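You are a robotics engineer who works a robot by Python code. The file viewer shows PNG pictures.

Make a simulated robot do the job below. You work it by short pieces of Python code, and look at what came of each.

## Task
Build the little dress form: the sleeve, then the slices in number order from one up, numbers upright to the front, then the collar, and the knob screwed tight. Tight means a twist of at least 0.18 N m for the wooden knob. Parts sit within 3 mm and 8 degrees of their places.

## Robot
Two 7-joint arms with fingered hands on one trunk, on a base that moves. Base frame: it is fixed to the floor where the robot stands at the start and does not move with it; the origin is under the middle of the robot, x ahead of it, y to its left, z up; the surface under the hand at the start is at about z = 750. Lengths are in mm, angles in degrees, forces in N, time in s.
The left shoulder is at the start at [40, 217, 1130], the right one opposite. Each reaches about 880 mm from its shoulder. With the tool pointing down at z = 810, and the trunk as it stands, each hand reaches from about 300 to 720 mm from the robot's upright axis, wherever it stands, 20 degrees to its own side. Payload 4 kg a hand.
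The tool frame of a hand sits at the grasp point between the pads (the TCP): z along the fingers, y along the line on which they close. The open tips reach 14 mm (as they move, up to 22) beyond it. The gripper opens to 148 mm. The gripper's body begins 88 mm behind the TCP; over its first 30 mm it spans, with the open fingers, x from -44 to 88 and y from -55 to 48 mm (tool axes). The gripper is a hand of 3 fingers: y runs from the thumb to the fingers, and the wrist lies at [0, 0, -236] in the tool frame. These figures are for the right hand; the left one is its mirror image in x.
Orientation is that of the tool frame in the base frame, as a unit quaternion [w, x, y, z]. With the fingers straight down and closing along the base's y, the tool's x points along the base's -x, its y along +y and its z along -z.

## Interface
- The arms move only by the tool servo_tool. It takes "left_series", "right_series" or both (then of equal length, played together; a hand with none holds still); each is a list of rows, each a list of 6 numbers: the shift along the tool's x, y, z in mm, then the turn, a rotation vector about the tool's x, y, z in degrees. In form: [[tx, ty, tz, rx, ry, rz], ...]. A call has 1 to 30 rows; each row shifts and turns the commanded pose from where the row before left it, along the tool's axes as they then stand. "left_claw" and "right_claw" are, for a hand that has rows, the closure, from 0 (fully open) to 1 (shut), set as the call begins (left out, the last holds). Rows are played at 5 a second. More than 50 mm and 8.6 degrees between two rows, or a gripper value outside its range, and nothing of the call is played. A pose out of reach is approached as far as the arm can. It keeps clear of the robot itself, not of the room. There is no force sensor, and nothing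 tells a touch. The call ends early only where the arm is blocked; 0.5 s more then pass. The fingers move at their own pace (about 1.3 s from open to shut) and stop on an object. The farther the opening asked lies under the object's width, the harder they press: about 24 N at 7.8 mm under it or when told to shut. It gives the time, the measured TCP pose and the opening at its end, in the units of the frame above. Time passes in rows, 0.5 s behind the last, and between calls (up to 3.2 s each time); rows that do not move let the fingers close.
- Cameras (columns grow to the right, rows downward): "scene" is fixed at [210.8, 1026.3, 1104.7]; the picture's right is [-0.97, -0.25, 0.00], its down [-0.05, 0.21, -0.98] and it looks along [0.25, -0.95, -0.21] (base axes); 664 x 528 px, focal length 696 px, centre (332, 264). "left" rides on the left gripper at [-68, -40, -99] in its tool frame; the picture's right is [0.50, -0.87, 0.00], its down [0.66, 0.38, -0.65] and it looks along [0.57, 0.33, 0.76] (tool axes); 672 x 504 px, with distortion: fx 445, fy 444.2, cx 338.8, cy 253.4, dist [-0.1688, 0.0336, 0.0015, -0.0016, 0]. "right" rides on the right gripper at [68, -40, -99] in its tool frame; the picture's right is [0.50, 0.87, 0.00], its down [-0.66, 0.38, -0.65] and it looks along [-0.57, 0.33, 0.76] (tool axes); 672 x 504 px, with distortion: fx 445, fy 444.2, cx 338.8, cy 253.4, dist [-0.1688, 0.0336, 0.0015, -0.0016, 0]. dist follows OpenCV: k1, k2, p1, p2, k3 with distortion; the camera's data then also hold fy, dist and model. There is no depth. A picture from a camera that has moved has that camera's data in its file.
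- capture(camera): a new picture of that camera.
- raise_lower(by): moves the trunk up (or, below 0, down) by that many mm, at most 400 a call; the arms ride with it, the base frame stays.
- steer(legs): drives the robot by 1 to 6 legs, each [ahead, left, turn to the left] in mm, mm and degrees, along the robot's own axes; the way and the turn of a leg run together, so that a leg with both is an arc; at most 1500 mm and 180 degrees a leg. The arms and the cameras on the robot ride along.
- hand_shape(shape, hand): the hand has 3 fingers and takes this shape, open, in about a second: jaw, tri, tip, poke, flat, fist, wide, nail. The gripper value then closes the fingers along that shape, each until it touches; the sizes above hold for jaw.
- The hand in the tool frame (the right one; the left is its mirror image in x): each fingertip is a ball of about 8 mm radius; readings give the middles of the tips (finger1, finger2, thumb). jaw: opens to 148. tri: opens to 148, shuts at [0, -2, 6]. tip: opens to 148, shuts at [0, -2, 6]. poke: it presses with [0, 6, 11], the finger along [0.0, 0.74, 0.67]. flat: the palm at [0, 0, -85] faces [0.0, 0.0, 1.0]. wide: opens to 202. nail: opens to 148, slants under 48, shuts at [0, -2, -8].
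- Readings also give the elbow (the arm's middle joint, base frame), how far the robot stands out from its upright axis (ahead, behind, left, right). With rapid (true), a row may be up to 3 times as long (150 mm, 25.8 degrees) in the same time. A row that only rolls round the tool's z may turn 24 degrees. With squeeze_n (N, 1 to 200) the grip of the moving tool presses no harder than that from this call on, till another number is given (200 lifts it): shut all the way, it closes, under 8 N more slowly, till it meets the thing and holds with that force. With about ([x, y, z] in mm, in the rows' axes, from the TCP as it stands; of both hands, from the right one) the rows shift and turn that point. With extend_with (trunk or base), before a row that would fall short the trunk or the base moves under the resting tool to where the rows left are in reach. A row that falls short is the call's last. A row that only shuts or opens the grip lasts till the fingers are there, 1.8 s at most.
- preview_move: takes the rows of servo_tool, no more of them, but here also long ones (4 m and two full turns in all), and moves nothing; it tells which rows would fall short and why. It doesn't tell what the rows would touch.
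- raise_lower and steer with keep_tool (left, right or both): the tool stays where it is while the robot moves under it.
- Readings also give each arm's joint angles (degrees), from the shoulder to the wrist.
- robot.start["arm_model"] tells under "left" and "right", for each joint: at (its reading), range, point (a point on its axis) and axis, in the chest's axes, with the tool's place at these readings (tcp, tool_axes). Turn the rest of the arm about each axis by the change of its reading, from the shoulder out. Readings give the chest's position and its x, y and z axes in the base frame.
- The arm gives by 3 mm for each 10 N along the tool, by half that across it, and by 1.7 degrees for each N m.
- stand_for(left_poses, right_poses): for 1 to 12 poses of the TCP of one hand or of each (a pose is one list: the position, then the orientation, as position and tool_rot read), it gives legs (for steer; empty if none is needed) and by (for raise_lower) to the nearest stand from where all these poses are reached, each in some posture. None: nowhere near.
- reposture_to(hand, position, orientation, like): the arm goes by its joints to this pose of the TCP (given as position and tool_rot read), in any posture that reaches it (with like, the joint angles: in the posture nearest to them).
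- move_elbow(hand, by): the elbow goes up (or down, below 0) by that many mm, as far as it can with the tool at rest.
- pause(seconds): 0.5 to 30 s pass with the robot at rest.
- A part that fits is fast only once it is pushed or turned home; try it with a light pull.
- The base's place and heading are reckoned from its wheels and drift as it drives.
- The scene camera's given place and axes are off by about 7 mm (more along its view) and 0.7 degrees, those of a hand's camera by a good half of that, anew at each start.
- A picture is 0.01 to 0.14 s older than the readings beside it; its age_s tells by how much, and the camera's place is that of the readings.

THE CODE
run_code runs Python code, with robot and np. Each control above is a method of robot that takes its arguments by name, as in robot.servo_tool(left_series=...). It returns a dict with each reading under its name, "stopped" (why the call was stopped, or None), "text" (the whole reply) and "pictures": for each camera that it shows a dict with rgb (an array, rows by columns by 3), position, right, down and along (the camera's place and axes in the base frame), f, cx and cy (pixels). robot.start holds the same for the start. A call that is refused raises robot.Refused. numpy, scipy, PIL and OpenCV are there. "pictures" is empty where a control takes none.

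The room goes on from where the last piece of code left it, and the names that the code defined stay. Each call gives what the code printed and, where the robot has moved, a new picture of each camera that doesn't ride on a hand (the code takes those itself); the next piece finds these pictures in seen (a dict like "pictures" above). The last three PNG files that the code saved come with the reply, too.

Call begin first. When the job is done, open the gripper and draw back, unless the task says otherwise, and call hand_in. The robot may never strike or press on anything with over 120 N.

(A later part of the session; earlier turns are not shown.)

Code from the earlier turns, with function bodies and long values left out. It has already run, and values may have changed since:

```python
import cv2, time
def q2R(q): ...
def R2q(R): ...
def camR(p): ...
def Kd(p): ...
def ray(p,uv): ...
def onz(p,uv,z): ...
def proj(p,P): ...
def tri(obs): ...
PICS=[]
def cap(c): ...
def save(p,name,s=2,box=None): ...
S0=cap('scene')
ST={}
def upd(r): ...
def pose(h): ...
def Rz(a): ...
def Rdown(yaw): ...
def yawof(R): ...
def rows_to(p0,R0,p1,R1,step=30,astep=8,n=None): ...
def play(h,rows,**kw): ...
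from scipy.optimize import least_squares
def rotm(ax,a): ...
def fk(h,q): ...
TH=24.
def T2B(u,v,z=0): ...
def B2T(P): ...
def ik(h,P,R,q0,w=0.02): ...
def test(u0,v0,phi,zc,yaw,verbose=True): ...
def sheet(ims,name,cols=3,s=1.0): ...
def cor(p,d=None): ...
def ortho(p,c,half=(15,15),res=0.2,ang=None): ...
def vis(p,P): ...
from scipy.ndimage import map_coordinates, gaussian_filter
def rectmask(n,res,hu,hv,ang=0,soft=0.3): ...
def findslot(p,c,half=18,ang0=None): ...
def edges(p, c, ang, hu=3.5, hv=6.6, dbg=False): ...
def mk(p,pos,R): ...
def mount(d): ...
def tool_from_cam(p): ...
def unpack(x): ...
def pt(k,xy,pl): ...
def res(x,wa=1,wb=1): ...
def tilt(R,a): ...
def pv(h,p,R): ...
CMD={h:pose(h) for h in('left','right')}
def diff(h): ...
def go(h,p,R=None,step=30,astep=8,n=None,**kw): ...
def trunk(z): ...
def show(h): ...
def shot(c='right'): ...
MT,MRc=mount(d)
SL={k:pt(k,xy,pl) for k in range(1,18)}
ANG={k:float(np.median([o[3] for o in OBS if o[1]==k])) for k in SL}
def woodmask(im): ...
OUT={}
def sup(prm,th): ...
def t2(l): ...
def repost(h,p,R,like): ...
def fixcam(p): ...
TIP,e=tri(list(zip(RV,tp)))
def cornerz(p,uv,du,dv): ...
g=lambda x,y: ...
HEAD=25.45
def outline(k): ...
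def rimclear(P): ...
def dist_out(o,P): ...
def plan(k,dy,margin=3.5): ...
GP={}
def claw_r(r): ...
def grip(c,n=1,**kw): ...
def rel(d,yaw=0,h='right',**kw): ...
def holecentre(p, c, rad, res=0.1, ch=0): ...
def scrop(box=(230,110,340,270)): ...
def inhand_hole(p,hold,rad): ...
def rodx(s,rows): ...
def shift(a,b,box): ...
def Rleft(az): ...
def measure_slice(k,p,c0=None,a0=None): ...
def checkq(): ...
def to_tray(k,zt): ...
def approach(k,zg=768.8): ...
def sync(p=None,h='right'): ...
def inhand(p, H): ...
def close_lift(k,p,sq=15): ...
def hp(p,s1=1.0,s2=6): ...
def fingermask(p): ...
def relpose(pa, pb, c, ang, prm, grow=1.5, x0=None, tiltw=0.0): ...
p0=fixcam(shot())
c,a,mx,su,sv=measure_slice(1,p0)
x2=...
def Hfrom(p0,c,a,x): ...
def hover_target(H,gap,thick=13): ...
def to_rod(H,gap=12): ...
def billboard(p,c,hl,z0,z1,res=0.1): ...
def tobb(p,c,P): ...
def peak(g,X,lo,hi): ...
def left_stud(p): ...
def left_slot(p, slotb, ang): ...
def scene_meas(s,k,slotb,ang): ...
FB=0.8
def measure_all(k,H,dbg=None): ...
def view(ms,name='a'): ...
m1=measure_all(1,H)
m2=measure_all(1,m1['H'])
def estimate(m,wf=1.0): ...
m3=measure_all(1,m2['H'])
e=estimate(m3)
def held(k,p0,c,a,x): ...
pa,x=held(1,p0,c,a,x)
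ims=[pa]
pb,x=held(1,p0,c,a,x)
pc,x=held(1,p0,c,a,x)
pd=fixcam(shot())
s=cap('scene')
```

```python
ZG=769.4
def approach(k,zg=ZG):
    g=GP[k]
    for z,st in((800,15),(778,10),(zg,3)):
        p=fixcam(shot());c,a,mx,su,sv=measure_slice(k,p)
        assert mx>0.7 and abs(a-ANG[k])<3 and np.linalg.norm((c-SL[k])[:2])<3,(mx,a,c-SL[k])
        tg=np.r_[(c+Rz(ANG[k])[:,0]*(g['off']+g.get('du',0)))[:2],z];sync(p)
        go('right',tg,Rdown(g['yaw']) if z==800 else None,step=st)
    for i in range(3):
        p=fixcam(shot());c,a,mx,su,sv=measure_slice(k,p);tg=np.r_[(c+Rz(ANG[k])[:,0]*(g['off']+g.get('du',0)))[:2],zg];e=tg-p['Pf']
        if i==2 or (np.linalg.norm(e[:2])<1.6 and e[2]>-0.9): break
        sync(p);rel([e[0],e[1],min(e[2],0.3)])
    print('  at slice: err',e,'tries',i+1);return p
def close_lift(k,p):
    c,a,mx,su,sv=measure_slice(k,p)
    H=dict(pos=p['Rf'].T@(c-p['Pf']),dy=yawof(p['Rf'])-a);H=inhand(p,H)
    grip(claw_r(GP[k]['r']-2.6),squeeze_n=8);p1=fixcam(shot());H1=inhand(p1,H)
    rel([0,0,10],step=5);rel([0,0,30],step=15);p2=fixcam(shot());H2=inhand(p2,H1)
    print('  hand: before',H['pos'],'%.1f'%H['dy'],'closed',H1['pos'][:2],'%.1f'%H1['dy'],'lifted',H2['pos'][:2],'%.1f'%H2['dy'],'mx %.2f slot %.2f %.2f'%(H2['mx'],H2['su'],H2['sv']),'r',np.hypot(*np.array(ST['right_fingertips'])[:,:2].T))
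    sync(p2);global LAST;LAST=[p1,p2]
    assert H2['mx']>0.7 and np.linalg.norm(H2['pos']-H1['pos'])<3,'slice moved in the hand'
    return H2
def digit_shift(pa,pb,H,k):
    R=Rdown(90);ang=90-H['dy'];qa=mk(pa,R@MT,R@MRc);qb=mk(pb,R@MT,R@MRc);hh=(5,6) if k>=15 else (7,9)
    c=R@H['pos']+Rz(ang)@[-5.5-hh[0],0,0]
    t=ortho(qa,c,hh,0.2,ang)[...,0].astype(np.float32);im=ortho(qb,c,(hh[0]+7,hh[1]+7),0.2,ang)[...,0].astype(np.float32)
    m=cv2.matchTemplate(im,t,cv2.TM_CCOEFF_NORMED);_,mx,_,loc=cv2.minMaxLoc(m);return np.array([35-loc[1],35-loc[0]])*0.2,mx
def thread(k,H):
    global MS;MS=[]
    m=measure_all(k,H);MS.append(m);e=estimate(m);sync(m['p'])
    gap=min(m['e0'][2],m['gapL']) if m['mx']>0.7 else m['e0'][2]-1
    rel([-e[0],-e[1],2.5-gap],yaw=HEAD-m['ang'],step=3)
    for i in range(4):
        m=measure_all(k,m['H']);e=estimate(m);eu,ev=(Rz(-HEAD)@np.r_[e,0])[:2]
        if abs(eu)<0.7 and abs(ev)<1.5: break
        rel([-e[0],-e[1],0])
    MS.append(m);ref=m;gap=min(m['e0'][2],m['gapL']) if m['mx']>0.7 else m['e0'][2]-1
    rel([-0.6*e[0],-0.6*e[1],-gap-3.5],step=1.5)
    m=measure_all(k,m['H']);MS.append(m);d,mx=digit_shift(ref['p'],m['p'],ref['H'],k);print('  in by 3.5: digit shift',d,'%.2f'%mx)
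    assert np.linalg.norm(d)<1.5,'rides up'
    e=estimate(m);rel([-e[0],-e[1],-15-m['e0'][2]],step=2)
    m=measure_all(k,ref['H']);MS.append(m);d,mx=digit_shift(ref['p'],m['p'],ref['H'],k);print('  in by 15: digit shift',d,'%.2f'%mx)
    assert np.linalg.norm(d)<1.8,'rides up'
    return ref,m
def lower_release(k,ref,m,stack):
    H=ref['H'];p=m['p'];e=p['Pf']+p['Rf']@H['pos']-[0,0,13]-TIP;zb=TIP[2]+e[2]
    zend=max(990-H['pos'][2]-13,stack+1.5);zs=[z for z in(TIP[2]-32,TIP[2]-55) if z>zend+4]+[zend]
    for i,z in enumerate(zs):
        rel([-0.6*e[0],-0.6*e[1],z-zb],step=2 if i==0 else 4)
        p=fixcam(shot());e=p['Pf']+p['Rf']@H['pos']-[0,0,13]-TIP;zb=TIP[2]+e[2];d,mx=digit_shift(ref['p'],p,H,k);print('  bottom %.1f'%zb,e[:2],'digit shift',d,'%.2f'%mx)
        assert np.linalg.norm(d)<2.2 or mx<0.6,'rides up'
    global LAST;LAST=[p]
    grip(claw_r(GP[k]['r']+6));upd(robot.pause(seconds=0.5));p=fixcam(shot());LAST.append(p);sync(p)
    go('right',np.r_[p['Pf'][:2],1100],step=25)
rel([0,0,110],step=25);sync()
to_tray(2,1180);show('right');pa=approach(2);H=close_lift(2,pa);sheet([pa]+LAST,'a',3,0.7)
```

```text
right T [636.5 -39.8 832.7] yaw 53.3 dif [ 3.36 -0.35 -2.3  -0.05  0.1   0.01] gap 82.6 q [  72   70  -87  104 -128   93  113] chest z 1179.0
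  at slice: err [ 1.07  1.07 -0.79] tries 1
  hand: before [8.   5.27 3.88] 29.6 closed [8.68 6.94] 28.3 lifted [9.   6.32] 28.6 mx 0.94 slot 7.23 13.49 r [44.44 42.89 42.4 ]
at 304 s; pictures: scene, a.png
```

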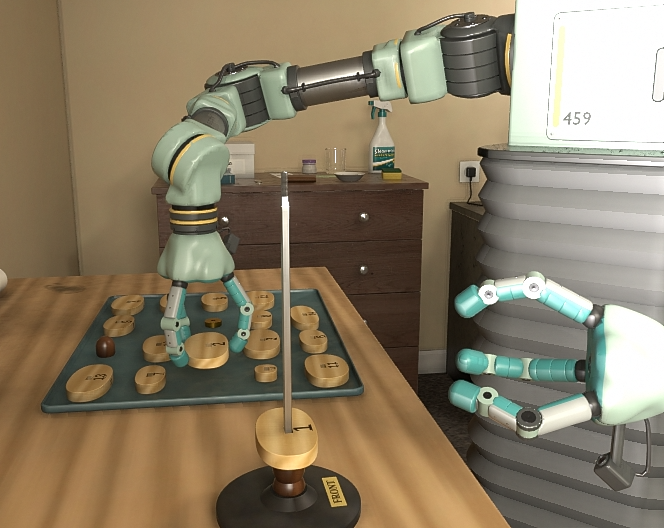

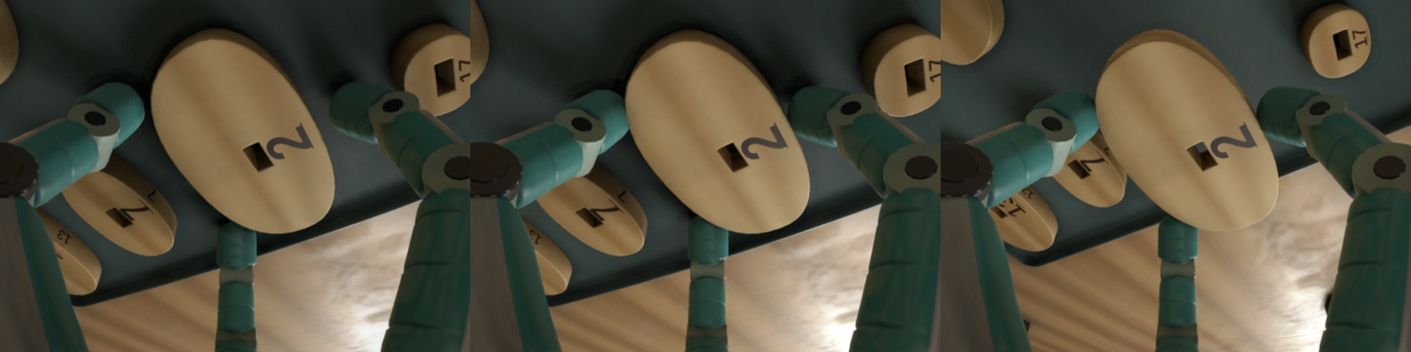

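```python
H,p=to_rod(H,gap=10);ref,m=thread(2,H);view(MS[1:])
```

```text
hover err [-1.09 -0.17  2.15] yaw 0.22 [9.36 6.1  3.88] 31.06
  read [1.12 0.18 8.02] yaw -0.2 | left lat 0.22 (read -0.20) mx 0.93 gap 7.8 | scene front -0.87 (54) back -4.28 (6) (read -1.12) rod -5.69 | hand [9.36 6.1 ] 31.0
  read [-0.98 -0.89  2.69] yaw -0.1 | left lat 0.44 (read 0.91) mx 0.92 gap 2.3 | scene front 0.64 (61) back -1.21 (4) (read 1.21) rod -5.69 | hand [9.36 6.09] 30.9
  read [-0.98 -0.83  2.69] yaw -0.1 | left lat 0.41 (read 0.85) mx 0.92 gap 2.3 | scene front 0.71 (63) back -1.76 (4) (read 1.19) rod -5.69 | hand [9.36 6.09] 30.9
  read [-0.44  0.39  4.19] yaw -0.1 | left lat -0.20 (read -0.38) mx 0.92 gap 2.8 | scene front -0.08 (70) back -2.78 (4) (read 0.30) rod -5.69 | hand [9.36 6.09] 31.0
  read [ 2.84 -5.35 -2.07] yaw -2.1 | left lat 4.12 (read 5.30) mx 0.65 gap -4.0 | scene front 0.90 (36) back -4.17 (3) (read -1.05) rod -5.69 | hand [13.65  1.32] 33.0
  in by 3.5: digit shift [ 0.  -5.4] 0.89
Traceback (most recent call last):
  File "code51", line 2, in <module>
    H,p=to_rod(H,gap=10);ref,m=thread(2,H);view(MS[1:])
                               ~~~~~~^^^^^
  File "code50", line 41, in thread
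    assert np.linalg.norm(d)<1.5,'rides up'
           ^^^^^^^^^^^^^^^^^^^^^
AssertionError: rides up
at 322 s; pictures: scene
```

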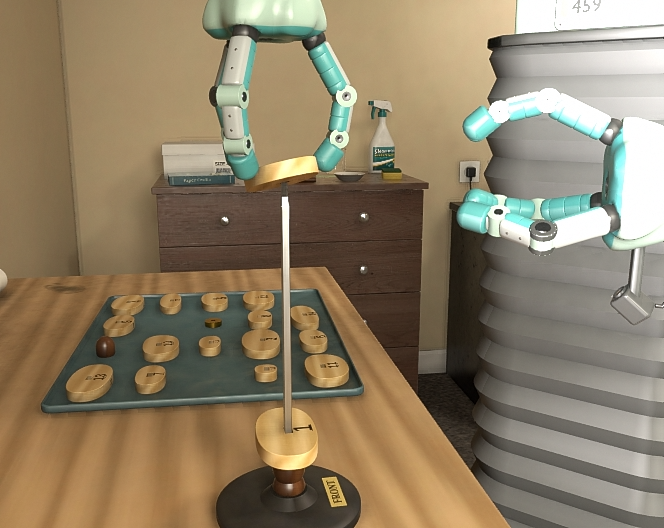

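```python
view(MS[1:]);print(ST['right_fingertips'],ST['right_finger_gap'],m1['p']['Pf'],MS[1]['p']['Pf'],MS[2]['p']['Pf'])
p=fixcam(shot());pl_=cap('left');s=cap('scene');print(ST['right_fingertips'])
sheet([p['rgb'],cv2.resize(pl_['rgb'][::-1,::-1][336:504,220:444],(672,504),interpolation=cv2.INTER_CUBIC)],'b',2,1.1);save(s,'c',6,(210,130,350,220))
```

```text
[[38.5, 22.2, 5.9], [-36.6, 21.2, 6.1], [-0.1, -42.4, 5.6]] 69.7 [ 397.11  477.72 1077.4 ] [ 401.24  474.56 1077.79] [ 402.93  475.02 1071.5 ]
[[37.5, 21.1, 5.7], [-36.6, 21.2, 6.1], [-0.1, -42.4, 5.6]]
at 322 s; pictures: scene, a.png, b.png, c.png
```

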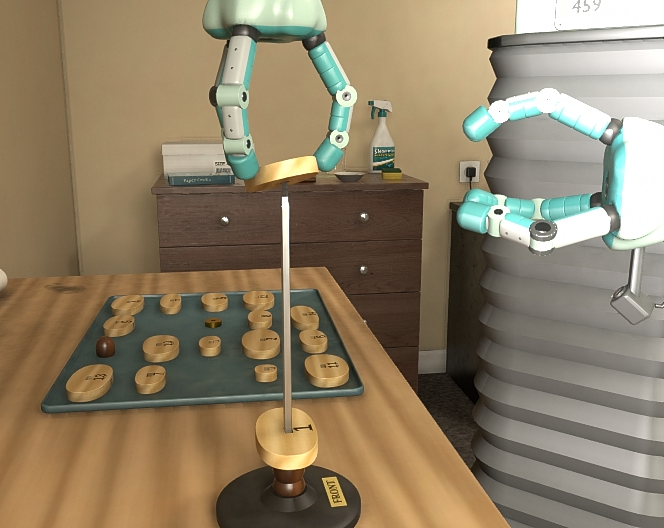

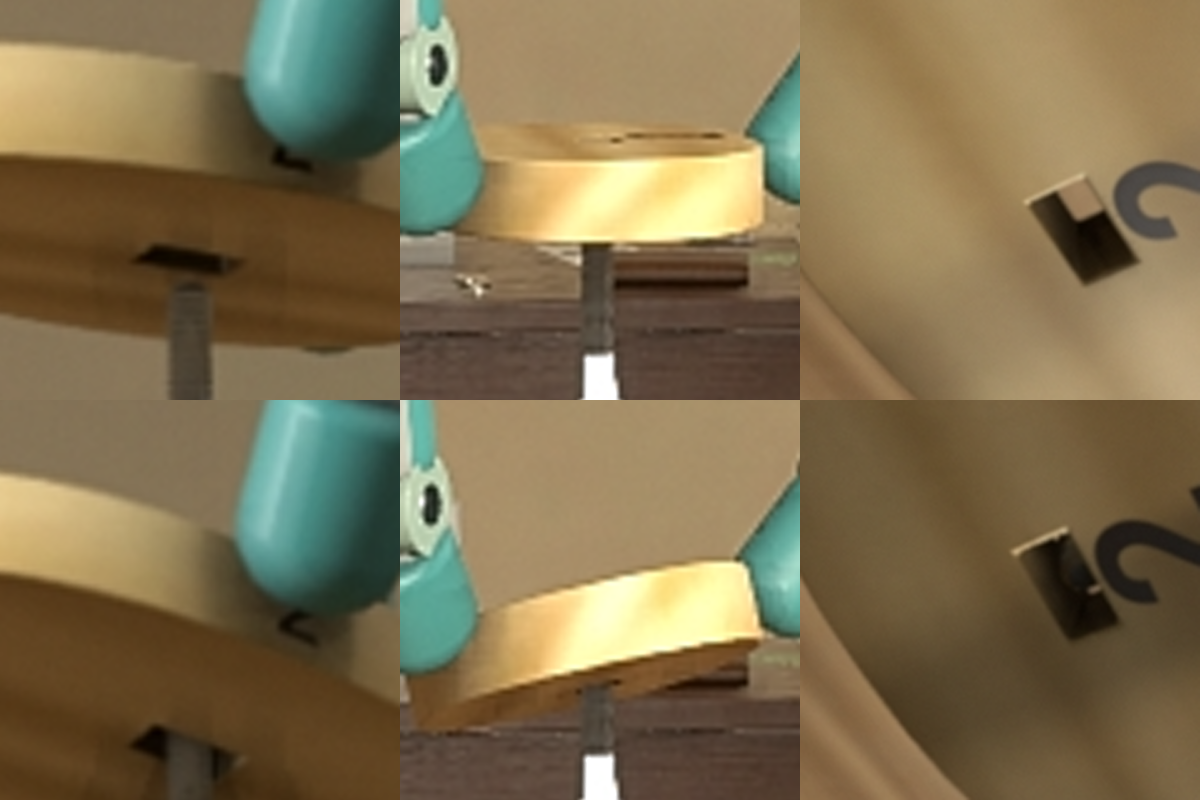

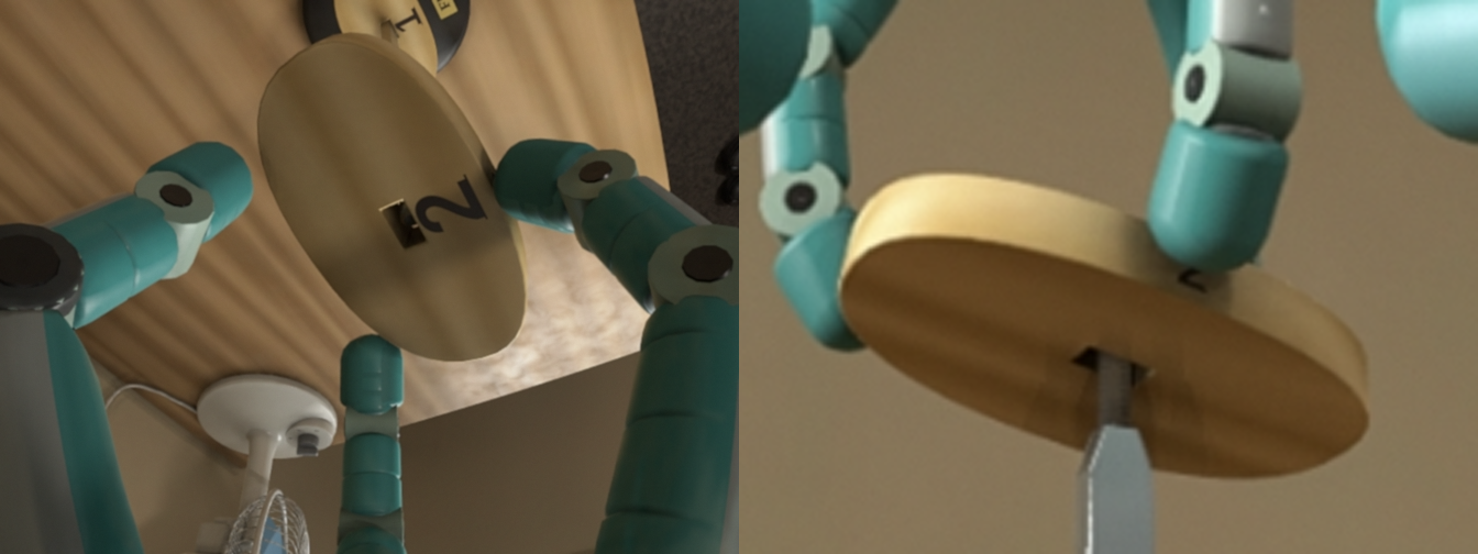

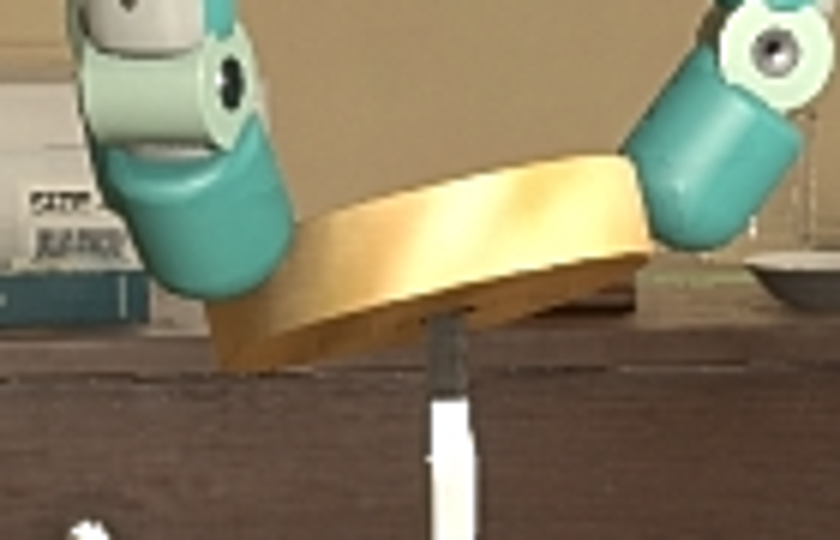

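```python
def look(name='a'):
    p=fixcam(shot());pl_=cap('left');s=cap('scene')
    sheet([cv2.resize(p['rgb'][30:366,120:568],(560,420),interpolation=cv2.INTER_CUBIC),cv2.resize(pl_['rgb'][::-1,::-1][336:504,220:444],(560,420),interpolation=cv2.INTER_CUBIC),cv2.resize(s['rgb'][135:240,215:355],(560,420),interpolation=cv2.INTER_CUBIC)],name,3,0.95);return p
sync(p);rel([-1,0,-7],step=1);p=look();print(p['Pf'],ST['right_fingertips'])
```

```text
[ 401.55  473.58 1064.37] [[36.5, 21.4, 6.2], [-36.6, 21.2, 6.1], [-0.1, -42.4, 5.6]]
at 325 s; pictures: scene, a.png
```

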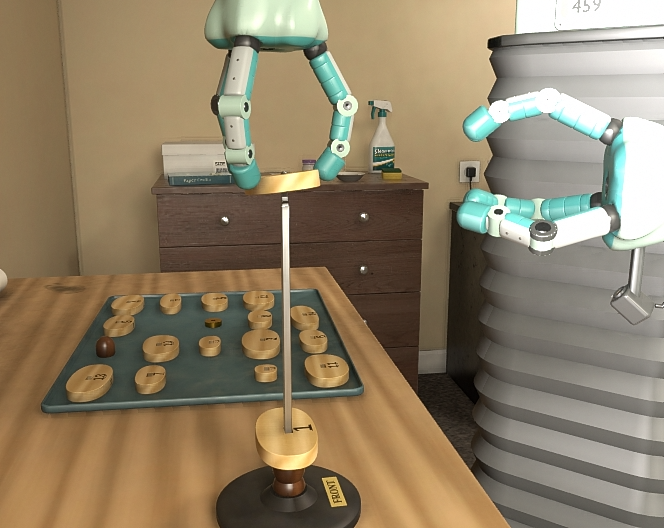

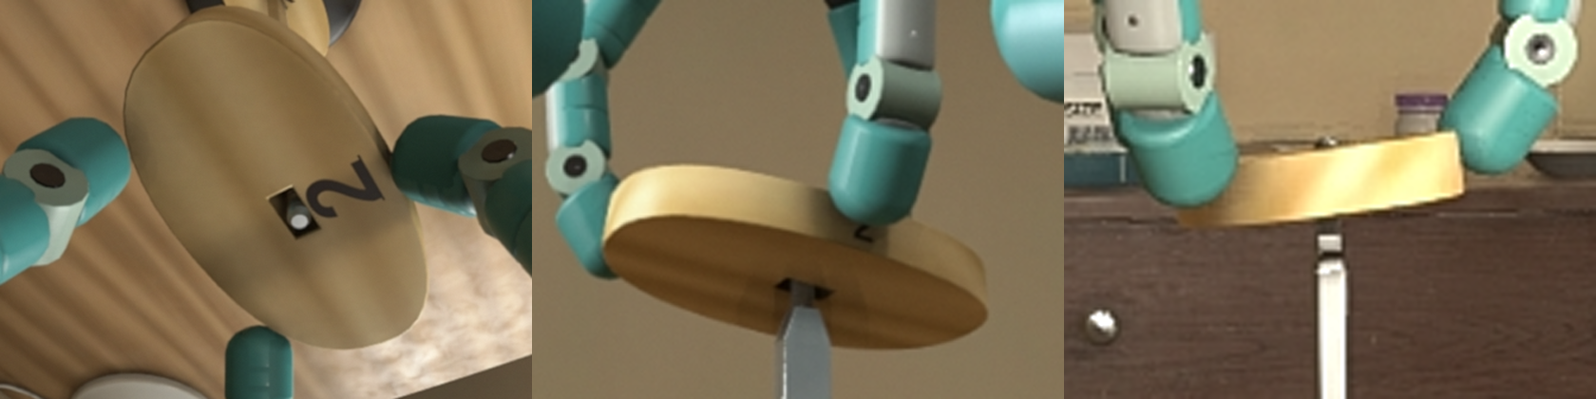

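```python
rel([0,0,-16],step=1.5);p=look();print(p['Pf'],ST['right_fingertips'])
```

```text
[ 401.13  473.61 1048.94] [[37.2, 21.4, 5.7], [-37.2, 22.0, 5.9], [-0.1, -42.4, 5.6]]
at 328 s; pictures: scene, a.png
```

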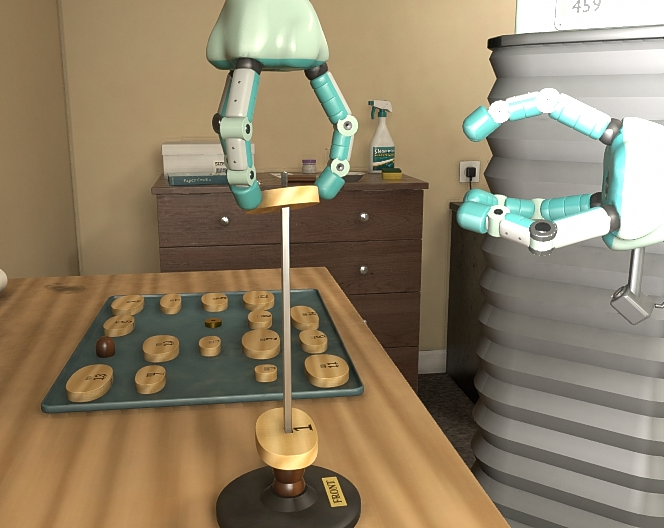

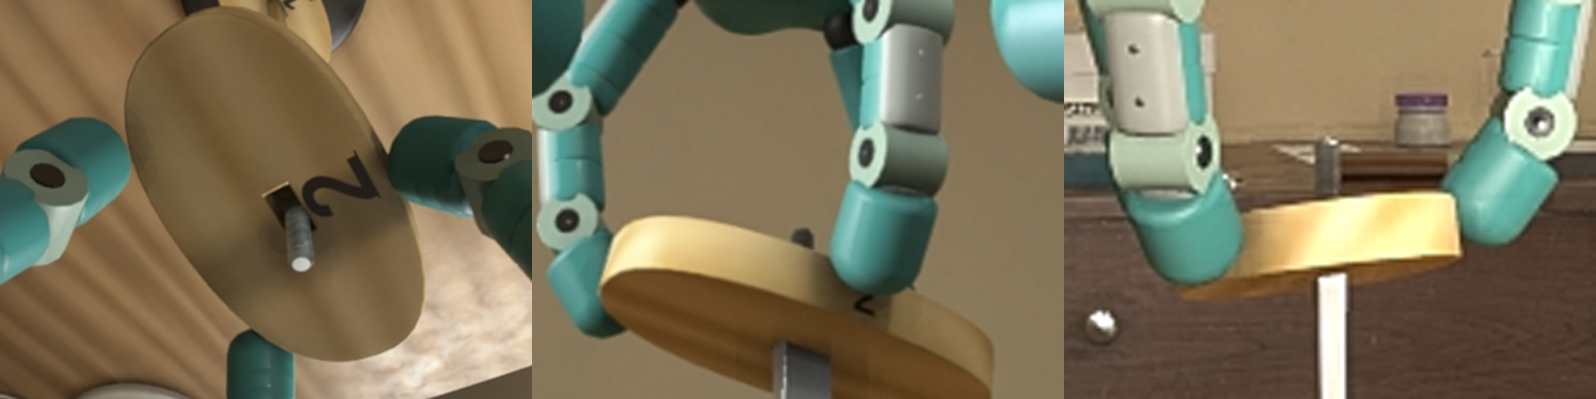

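```python
rel([0,0,-14],step=1.5);p=look();print(p['Pf'],ST['right_fingertips'])
```

```text
[ 402.18  473.82 1034.06] [[38.4, 21.9, 6.0], [-38.1, 22.5, 6.3], [-0.1, -42.4, 5.6]]
at 331 s; pictures: scene, a.png
```

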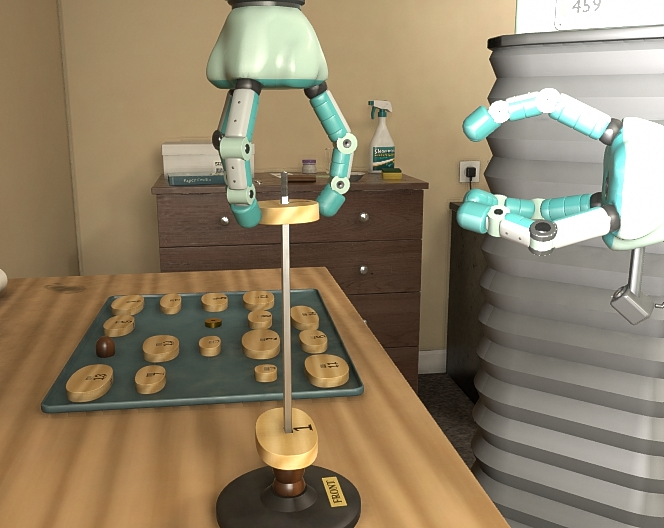

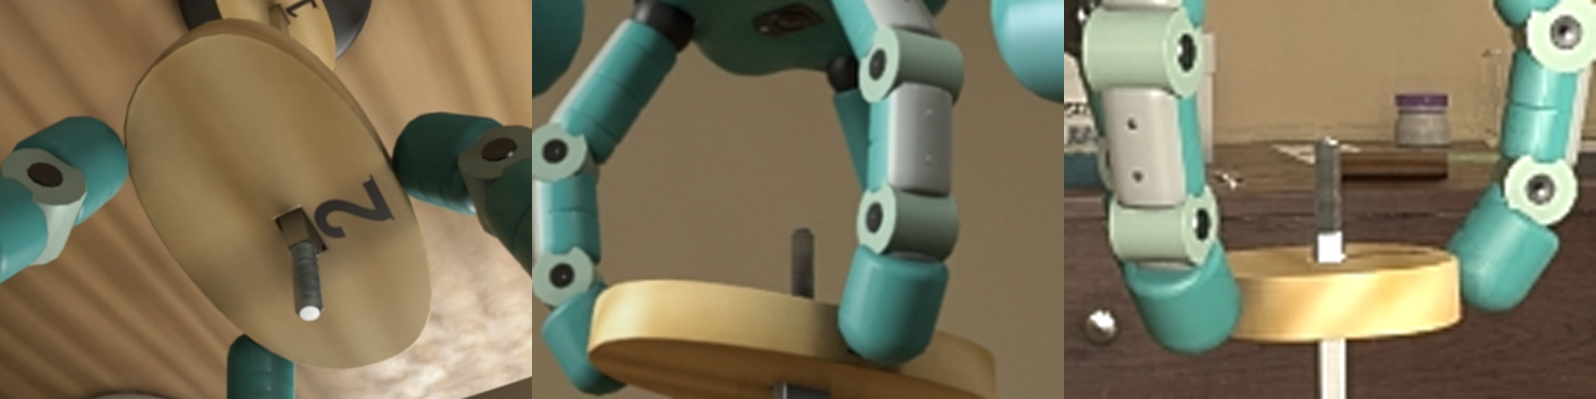

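```python
rel([0,0,-44],step=3);grip(claw_r(GP[2]['r']+6));upd(robot.pause(seconds=0.5));p=fixcam(shot());sync(p)
go('right',np.r_[p['Pf'][:2],1080],step=25)
def tipseen(p):
    # stud's end face on the plane of the tip
    res=0.1;n=45;t=np.hypot(*np.meshgrid(np.arange(-n,n+1),np.arange(-n,n+1)))*res
    im=ortho(p,TIP,(10,10),res).astype(np.float32);g=im[...,2]/(im.sum(-1)+1)
    t=(1/(1+np.exp((t-2.2)/0.3))).astype(np.float32);m=cv2.matchTemplate(im[...,2],t,cv2.TM_CCOEFF_NORMED);_,mx,_,loc=cv2.minMaxLoc(m);N=100
    return Rz(TH)@[-(loc[1]+n-N)*res,-(loc[0]+n-N)*res,0],mx
def hand_xy():
    p=fixcam(shot());s=cap('scene');return p,s
pr,sr=hand_xy();prev=(pr,sr)
def palm_shift(a,b,dz):
    # scene: shift of the hand's body, px
    A=a['rgb'][0:30,200:340];B=b['rgb'][0:60,190:350]
    return None
log=[]
for kind,dz in [('arm',-6),('arm',6),('arm',-6),('arm',6),('trunk',-6),('trunk',6),('trunk',-6),('trunk',6),('trunk',-12),('trunk',12)]:
    t0=ST['t']
    if kind=='arm': rel([0,0,dz],step=1.5)
    else: upd(robot.raise_lower(by=dz))
    p=fixcam(shot());d,mx=tipseen(p);v=p['Pf']-d
    print(kind,dz,'read',p['Pf']-pr['Pf'],'by tip',(v-pr['Pf'])[:2],'%.2f'%mx,'chest',ST['chest position'],'dt %.1f'%(ST['t']-t0))
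```

```text
arm -6 read [-0.38 -1.56 -5.15] by tip [-0.51 -2.49] 0.90 chest [57.0, -22.4, 1316.3] dt 1.5
arm 6 read [-1.7  -0.79  0.98] by tip [-0.83 -1.5 ] 0.81 chest [57.0, -22.4, 1316.3] dt 1.7
arm -6 read [-0.4  -2.13 -6.47] by tip [-0.61 -2.65] 0.89 chest [57.0, -22.4, 1316.3] dt 1.6
arm 6 read [-0.42 -1.8  -1.2 ] by tip [-0.2 -2.8] 0.87 chest [57.0, -22.4, 1316.3] dt 1.5
trunk -6 read [-1.3  -1.66 -6.76] by tip [-0.49 -2.5 ] 0.90 chest [57.0, -20.8, 1310.0] dt 1.4
trunk 6 read [ 0.23 -2.56 -0.6 ] by tip [-0.07 -3.35] 0.87 chest [57.3, -20.4, 1315.9] dt 1.3
trunk -6 read [-0.4  -2.08 -6.39] by tip [-0.47 -2.66] 0.90 chest [57.0, -20.8, 1312.0] dt 1.4
trunk 6 read [-0.97 -2.37 -1.18] by tip [-0.28 -2.94] 0.85 chest [56.9, -21.8, 1315.6] dt 1.5
trunk -12 read [ -0.03  -2.32 -11.54] by tip [-0.31 -3.65] 0.93 chest [56.2, -21.3, 1306.6] dt 1.6
trunk 12 read [-0.51 -1.43 -0.29] by tip [-0.6  -3.44] 0.87 chest [56.7, -21.7, 1316.2] dt 1.5
at 353 s; pictures: scene
```

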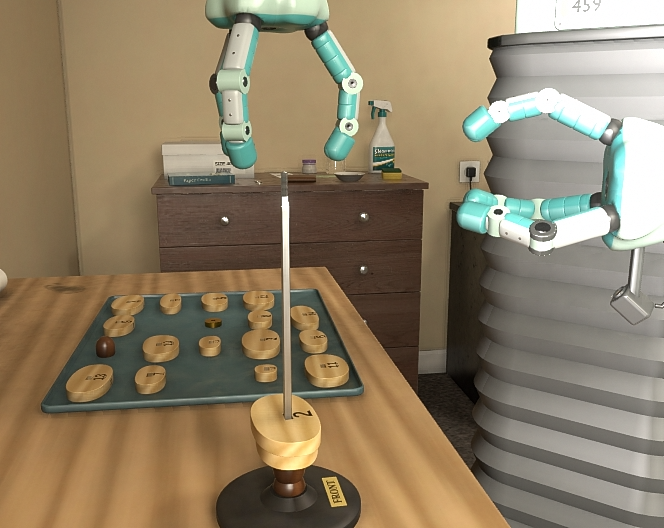

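```python
def close_lift(k,p,under=3.8,sq=24):
    c,a,mx,su,sv=measure_slice(k,p)
    H=dict(pos=p['Rf'].T@(c-p['Pf']),dy=yawof(p['Rf'])-a)
    # the tips stand on or just over the floor: trust that more than one noisy reading
    zc=0.5*H['pos'][2]+0.5*3.2;H['pos']=MT+(H['pos']-MT)*(zc-MT[2])/(H['pos'][2]-MT[2]);H=inhand(p,H)
    grip(claw_r(GP[k]['r']-under),squeeze_n=sq);p1=fixcam(shot());H1=inhand(p1,H)
    rel([0,0,10],step=5);rel([0,0,30],step=15);p2=fixcam(shot());H2=inhand(p2,H1)
    print('  hand: before',H['pos'],'%.1f'%H['dy'],'closed',H1['pos'][:2],'%.1f'%H1['dy'],'lifted',H2['pos'][:2],'%.1f'%H2['dy'],'mx %.2f slot %.2f %.2f'%(H2['mx'],H2['su'],H2['sv']),'r-asked',np.hypot(*np.array(ST['right_fingertips'])[:,:2].T)-(GP[k]['r']-under))
    sync(p2);global LAST;LAST=[p1,p2]
    assert H2['mx']>0.7 and np.linalg.norm(H2['pos']-H1['pos'])<3,'slice moved in the hand'
    return H2
sync();rel([0,0,30],step=15)
to_tray(3,1200);show('right');pa=approach(3);H=close_lift(3,pa)
upd(robot.pause(seconds=4));p=fixcam(shot());H2=inhand(p,H);print(H2)
sheet([pa,LAST[0],p],'a',3,0.7)
```

```text
right T [ 539.7 -157.4  833.5] yaw 111.4 dif [ 2.3  -0.83 -1.5   0.13  0.19  0.09] gap 80.7 q [  82   90 -112  128 -132   79   68] chest z 1202.5
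  at slice: err [-0.11 -0.29 -0.44] tries 2
  hand: before [ 0.39 -5.38  3.4 ] 90.1 closed [ 0.3  -5.14] 88.3 lifted [ 2.06 -4.68] 85.8 mx 0.93 slot 7.22 13.59 r-asked [1.48 0.5  0.69]
{'pos': array([ 2.05, -4.67,  3.4 ]), 'dy': np.float64(85.7176928328642), 'mx': 0.9314136505126953, 'su': np.float64(7.211599813644466), 'sv': np.float64(13.596687903372308)}
at 380 s; pictures: scene, a.png
```

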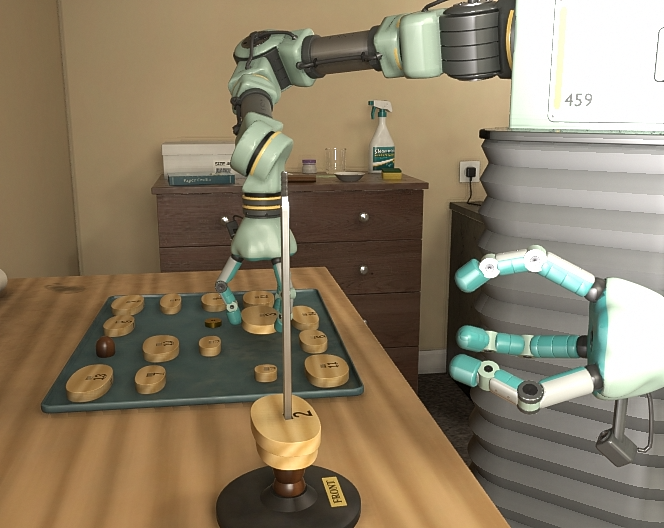

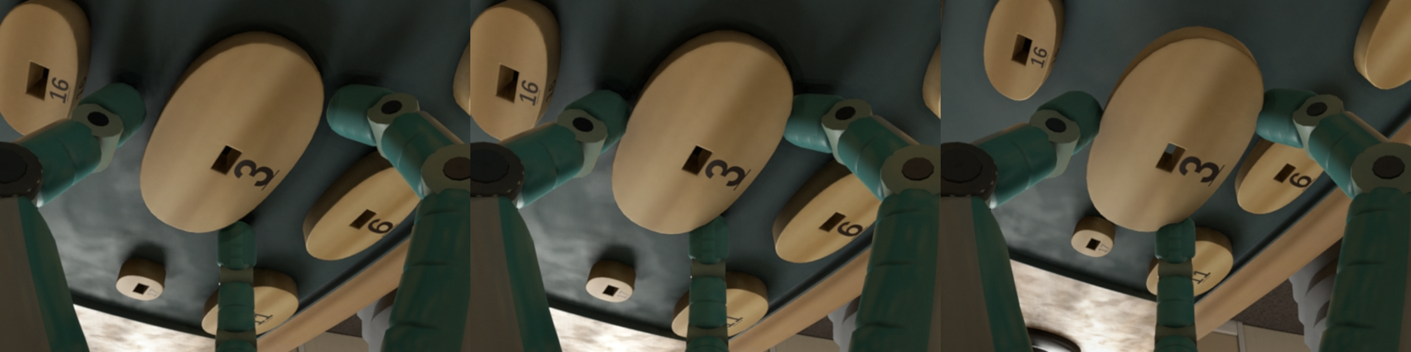

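```python
def tdown(d):
    upd(robot.raise_lower(by=float(-d)))
    for h in CMD: CMD[h]=(CMD[h][0]-[0,0,d],CMD[h][1])
def nudge(e,dz=0,yaw=0):
    # sideways correction with a small lift, so that the joints do not stick
    p0,R0=CMD['right'];R1=Rz(yaw)@R0;pm=p0+[e[0],e[1],4];p1=p0+[e[0],e[1],dz]
    upd(robot.servo_tool(right_series=rows_to(p0,R0,pm,R1,n=2)+rows_to(pm,R1,p1,R1,step=2)));CMD['right']=(p1,R1)
def gapof(m): return 0.5*(m['e0'][2]-0.7)+0.5*m['gapL'] if m['mx']>0.7 else m['e0'][2]-0.7
def measure_all(k,H,fixed=False,quiet=False):
    p=fixcam(shot())
    if not fixed: H=inhand(p,H)
    pl_=cap('left');s=cap('scene')
    slotb=p['Pf']+p['Rf']@H['pos']-[0,0,13];ang=yawof(p['Rf'])-H['dy'];e0=slotb-TIP
    ls,zs,zt,w=left_stud(pl_);l,z,mx,c_,n1,im=left_slot(pl_,slotb,ang)
    lrod,zs2,w2,out,n2,im2=scene_meas(s,k,slotb,ang)
    m=dict(p=p,H=H,e0=e0,ang=ang,l1=l-ls,n1=n1,mx=mx,gapL=z-zs-19.0,l2f=e0@n2+out[0][0]-FB,l2b=e0@n2+out[1][0]+FB,n2=n2,out=out,im=im,im2=im2,lrod=lrod,ls=ls,pl=pl_,s=s)
    if not quiet: print('  read',e0.round(1),'yaw %.1f'%(ang-HEAD),'|L %.1f (%.1f) m%.2f gap %.1f'%(m['l1'],e0@n1,mx,m['gapL']),'|S f %.1f/%.0f b %.1f/%.0f (%.1f) rod %.1f'%(m['l2f'],out[0][1],m['l2b'],out[1][1],e0@n2,lrod))
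    return m
def align(k,H):
    global MS;MS=[]
    m=measure_all(k,H);e=estimate(m);sync(m['p'])
    nudge(-e,4-gapof(m),HEAD-m['ang'])
    for i in range(6):
        m=measure_all(k,m['H']);e=estimate(m);eu,ev=(Rz(-HEAD)@np.r_[e,0])[:2]
        if abs(eu)<0.5 and abs(ev)<1.2 and abs(m['ang']-HEAD)<1.5: break
        nudge(-0.8*e,0,HEAD-m['ang'] if abs(m['ang']-HEAD)>1 else 0)
    print('  aligned u %.2f v %.2f'%(eu,ev));MS.append(m);return m
H,p=to_rod(H2,gap=10);ref=align(3,H);view(MS)
```

```text
hover err [-0.25 -0.09 -0.1 ] yaw -1.07 [ 2.07 -4.83  3.4 ] 86.48
  read [ 0.1  0.1 10.3] yaw 0.9 |L 0.5 (-0.1) m0.91 gap 10.1 |S f -4.4/12 b -0.4/27 (-0.2) rod -5.7
  read [-1.2  2.2  3.5] yaw -1.3 |L -1.5 (-2.1) m0.91 gap 3.6 |S f -3.8/2 b -1.1/23 (0.5) rod -5.7
  read [0.6 2.2 4.1] yaw 1.8 |L -0.5 (-2.2) m0.91 gap 3.6 |S f -5.4/29 b -0.7/29 (-1.2) rod -5.7
  read [-1.3  0.3  4.1] yaw -3.3 |L 1.3 (-0.3) m0.91 gap 4.3 |S f -3.1/2 b -0.2/22 (1.2) rod -5.7
  read [-0.5  1.6  2.8] yaw 4.2 |L -0.5 (-1.6) m0.90 gap 2.8 |S f -4.2/11 b -0.8/24 (-0.0) rod -5.7
  read [0.2 0.5 3.6] yaw -4.2 |L 1.0 (-0.5) m0.91 gap 3.4 |S f -4.7/-1 b -1.4/33 (-0.3) rod -5.7
  read [0.1 0.1 4.1] yaw 4.2 |L 0.5 (-0.1) m0.92 gap 3.3 |S f -4.5/3 b -0.9/21 (-0.1) rod -5.7
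  aligned u -0.10 v -0.40
at 405 s; pictures: scene, a.png
```

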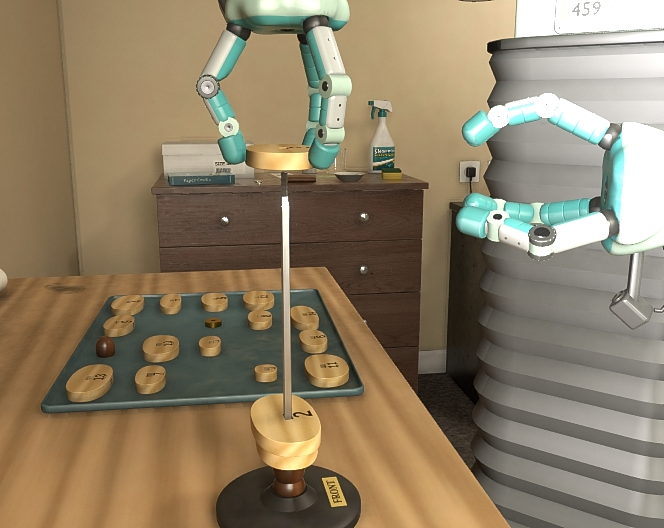

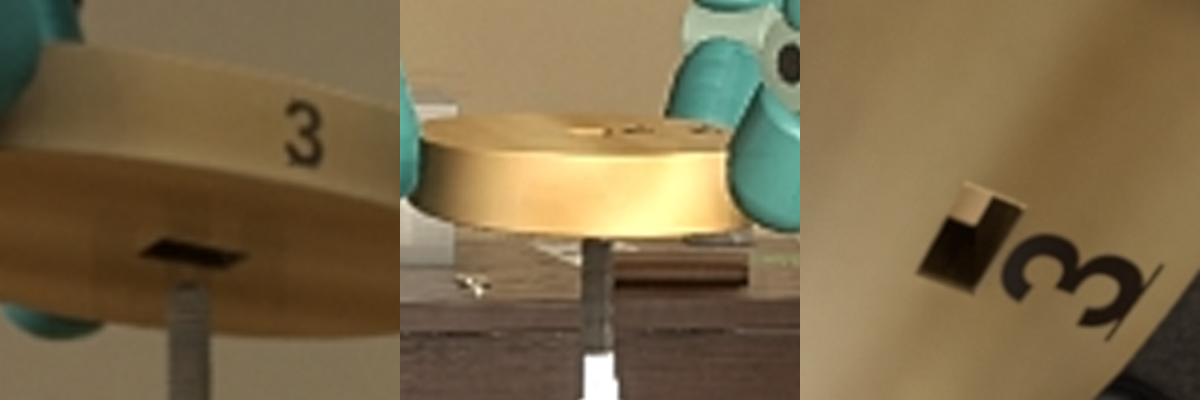

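```python
rp=[q for q in PICS if q['cam']=='right' and 'P' in q][-8:]
for q in rp:
    q=fixcam(q);h_=inhand(q,ref['H']);print('hand yaw %.1f'%yawof(q['Rf']),'cmd %.1f'%yawof(q['cmd'][1]),'dy %.1f'%h_['dy'],h_['pos'],q['Pf']-q['cmd'][0])
```

```text
hand yaw 113.0 cmd 113.2 dy 86.5 [ 2.07 -4.83  3.4 ] [0.2  0.19 0.1 ]
hand yaw 113.0 cmd 113.2 dy 86.6 [ 2.06 -4.83  3.4 ] [0.09 0.13 0.26]
hand yaw 112.7 cmd 112.1 dy 88.6 [ 2.08 -4.77  3.4 ] [-1.15  1.74 -0.94]
hand yaw 113.6 cmd 113.4 dy 86.4 [ 2.07 -4.85  3.4 ] [-0.4   2.95 -0.37]
hand yaw 111.7 cmd 111.6 dy 89.5 [ 2.09 -4.74  3.4 ] [-1.77  1.91 -0.33]
hand yaw 115.1 cmd 114.8 dy 85.5 [ 2.08 -4.88  3.4 ] [-2.16  2.08 -1.64]
hand yaw 111.0 cmd 110.7 dy 89.7 [ 2.09 -4.73  3.4 ] [-1.73  1.93 -0.77]
hand yaw 114.9 cmd 114.8 dy 85.3 [ 2.08 -4.87  3.4 ] [-1.82  0.54 -0.35]
at 405 s; pictures: none, as the robot has not moved
```

```python
def estimate_all(ms):
    n=len(ms);A=[];b=[]
    def add(cs,val,sg):
        r=np.zeros(2*n+4)
        for i,v in cs: r[i]+=v
        A.append(r/sg);b.append(val/sg)
    for i,m in enumerate(ms):
        vd=(m['p']['position']-TIP)[:2];vd/=np.linalg.norm(vd);lt=np.array([-vd[1],vd[0]])
        for j in(0,1): add([(2*i+j,1),(2*n,-vd[j]),(2*n+1,-lt[j])],m['e0'][j],0.55)
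        if m['mx']>0.75 and abs(m['l1']-m['e0']@m['n1'])<3.5: add([(2*i,m['n1'][0]),(2*i+1,m['n1'][1])],m['l1'],0.25)
        if m['out'][0][1]>35 and abs(m['l2f']-m['e0']@m['n2'])<2.2: add([(2*i,m['n2'][0]),(2*i+1,m['n2'][1]),(2*n+2,1)],m['l2f'],0.25)
        if m['out'][1][1]>18 and abs(m['l2b']-m['e0']@m['n2'])<2.5: add([(2*i,m['n2'][0]),(2*i+1,m['n2'][1]),(2*n+3,1)],m['l2b'],0.35)
    for j,sg in enumerate((1.3,0.4,0.3,0.5)): add([(2*n+j,1)],0,sg)
    x=np.linalg.lstsq(np.array(A),np.array(b),rcond=None)[0];return x[2*n-2:2*n],x[2*n:]
def uv_(e): return (Rz(-HEAD)@np.r_[e,0])[:2]
def align(k,H,yaw0=None):
    global MS;MS=[]
    m=measure_all(k,H);MS.append(m);e,b=estimate_all(MS);sync(m['p'])
    nudge(-e,3.5-gapof(m),(0.5*(HEAD-m['ang']) if abs(HEAD-m['ang'])>2 else 0) if yaw0 is None else yaw0)
    for i in range(7):
        m=measure_all(k,m['H']);MS.append(m);e,b=estimate_all(MS);eu,ev=uv_(e)
        if (abs(eu)<0.45 and abs(ev)<1.2) or i==6: break
        nudge(-0.8*e)
    print('  aligned u %.2f v %.2f'%(eu,ev),'bias',b);m['bias']=b;m['e']=e
    assert abs(eu)<0.8 and abs(ev)<1.8
    return m
def enter(k,ref):
    tdown(gapof(ref)+4)
    m=measure_all(k,ref['H'],True);d,mx=digit_shift(ref['p'],m['p'],ref['H'],k);print('  in by 4: digit shift',d,'%.2f'%mx);MS.append(m)
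    assert np.linalg.norm(d)<1.5,'rides up'
    tdown(11)
    m=measure_all(k,ref['H'],True,True);d,mx=digit_shift(ref['p'],m['p'],ref['H'],k);print('  in by 15: digit shift',d,'%.2f'%mx);MS.append(m)
    assert np.linalg.norm(d)<1.8,'rides up'
    return m
ref=align(3,ref['H'],yaw0=-2);m=enter(3,ref);view(MS[-3:])
```

```text
read [0.6 0.1 4.6] yaw -3.9 |L 0.9 (-0.1) m0.91 gap 4.2 |S f -4.8/1 b -1.3/42 (-0.6) rod -5.7
  read [-1.5  0.9  4.1] yaw -6.9 |L -0.1 (-0.9) m0.90 gap 3.9 |S f 3.1/0 b 0.7/29 (1.1) rod -5.7
  read [-0.9  2.3  3.8] yaw -7.4 |L -1.0 (-2.3) m0.89 gap 3.2 |S f 3.0/-1 b -0.2/38 (0.2) rod -5.7
  aligned u 0.35 v 1.05 bias [ 1.22 -0.11  0.   -0.02]
  read [-1.1  2.5 -3.3] yaw -7.4 |L -1.1 (-2.4) m0.83 gap -3.5 |S f -22.0/-0 b -0.7/20 (0.2) rod -5.7
  in by 4: digit shift [0. 0.] 1.00
  in by 15: digit shift [-0.2 -0.2] 1.00
at 412 s; pictures: scene, a.png
```

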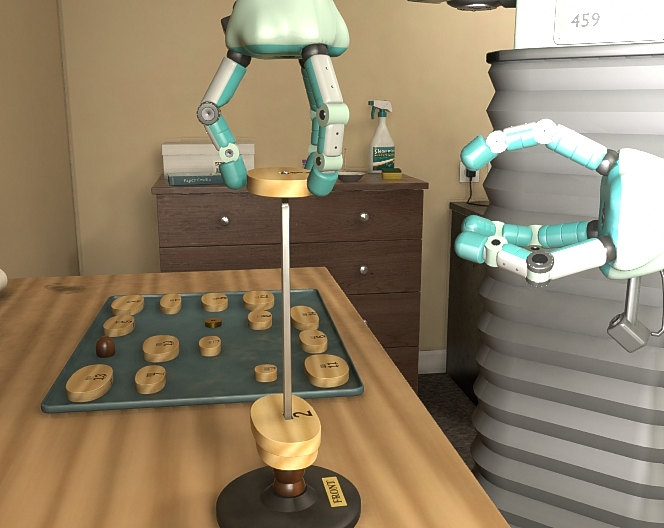

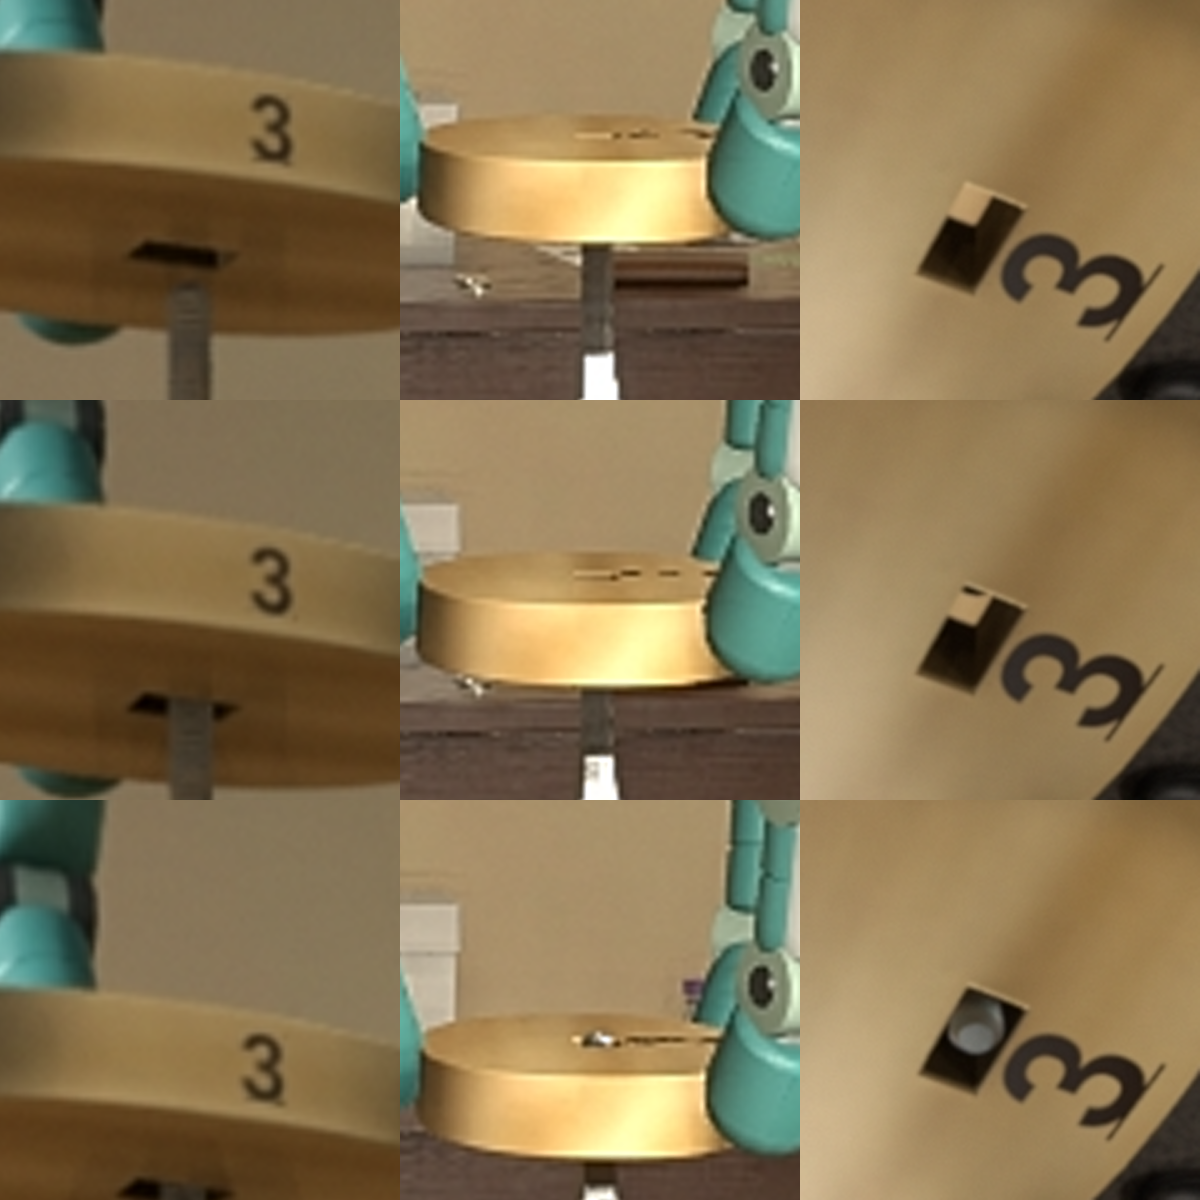

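```python
def make_template(k,p,H):
    R=Rdown(90);q=mk(p,R@MT,R@MRc);ang=90-H['dy'];res=0.15
    im=ortho(q,R@H['pos'],(27,21),res,ang)[...,0].astype(np.float32);nu,nv=im.shape[0]//2,im.shape[1]//2
    uu,vv=np.meshgrid(-np.arange(-nu,nu+1)*res,-np.arange(-nv,nv+1)*res,indexing='ij');cu,a,b,n=OUT[k]
    m=((abs((uu-cu)/(b-2))**n+abs(vv/(a-2))**n)<1)&(uu<6)&(abs(vv)<13)
    # leave out the part of the slot through which the background shows
    cam=Rz(-ang)@(q['position']-R@H['pos']);sh=-cam[:2]/cam[2]*13*-1
    m&=~((abs(uu-sh[0])<4.6)&(abs(vv-sh[1])<7.8)&(abs(uu)<4.6)&(abs(vv)<7.8))
    fm=dict(q);fm['rgb']=np.repeat((fingermask(p)*255).astype(np.uint8)[...,None],3,2);m&=ortho(fm,R@H['pos'],(27,21),res,ang)[...,0]<50
    g=np.log(im+15);return dict(U=uu[m][::2],V=vv[m][::2],g=gaussian_filter(g,1.5)[m][::2],g2=gaussian_filter(g,6)[m][::2])
TPL=None
def inhand(p,H,tpl=True):
    R=Rdown(90);q=mk(p,R@MT,R@MRc)
    if not tpl:
        c,a,mx=findslot(q,R@H['pos'],half=14,ang0=90-H['dy']);c,a,su,sv=edges(q,c,a);return dict(pos=R.T@c,dy=90-a,mx=mx,su=su,sv=sv)
    ang=90-H['dy'];res=0.15;g=np.log(ortho(q,R@H['pos'],(33,27),res,ang)[...,0].astype(np.float32)+15);nu,nv=g.shape[0]//2,g.shape[1]//2
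    x=np.zeros(3);U,V=TPL['U'],TPL['V'];Bm=np.c_[np.ones(len(U)),U/10,V/10]
    for sg,T in((6,TPL['g2']),(1.5,TPL['g'])):
        G=gaussian_filter(g,sg);A=np.c_[T,Bm];Pi=np.linalg.pinv(A)
        def f(x):
            c,s=np.cos(np.radians(x[2])),np.sin(np.radians(x[2]));u=c*U-s*V+x[0];v=s*U+c*V+x[1]
            y=map_coordinates(G,[nu-u/res,nv-v/res],order=1,mode='nearest');co=Pi@y;return (y-A@co)/max(co[0],0.2)
        s_=least_squares(f,x,jac=lambda x:np.array([(f(x+e*0.05)-f(x-e*0.05))/0.1 for e in np.eye(3)]).T,loss='soft_l1',f_scale=0.1,max_nfev=30);x=s_.x
    mx=1-np.var(s_.fun)/np.var(T)
    return dict(pos=R.T@(R@H['pos']+Rz(ang)@[x[0],x[1],0]),dy=H['dy']-x[2],mx=mx,su=0,sv=0)
H0=inhand(pa,dict(pos=np.array([0.39,-5.38,3.4]),dy=90.1),False);print(H0);TPL=make_template(3,pa,H0)
for q in [pa]+LAST+[fixcam(q) for q in rp[2:5]]+[m_['p'] for m_ in MS[-3:]]:
    h_=inhand(q,H0);print('hand yaw %.1f'%yawof(q['Rf']),'dy %.1f'%h_['dy'],h_['pos'],'%.2f'%h_['mx'])
```

```text
{'pos': array([ 0.39, -5.38,  3.4 ]), 'dy': np.float64(90.05148407935437), 'mx': 0.950380265712738, 'su': np.float64(7.223501643465832), 'sv': np.float64(13.593065319104483)}
hand yaw 111.4 dy 90.1 [ 0.39 -5.38  3.4 ] 1.00
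hand yaw 111.3 dy 88.5 [ 0.3  -5.07  3.4 ] 1.00
hand yaw 111.3 dy 85.8 [ 2.04 -4.72  3.4 ] 0.98
hand yaw 112.7 dy 86.2 [ 2.22 -4.89  3.4 ] 0.98
hand yaw 113.6 dy 86.2 [ 2.22 -4.89  3.4 ] 0.98
hand yaw 111.7 dy 86.2 [ 2.23 -4.88  3.4 ] 0.98
hand yaw 109.0 dy 86.3 [ 2.25 -4.87  3.4 ] 0.98
hand yaw 109.0 dy 86.3 [ 2.26 -4.85  3.4 ] 0.98
hand yaw 108.9 dy 85.4 [ 2.16 -4.64  3.4 ] 0.82
at 412 s; pictures: none, as the robot has not moved
```

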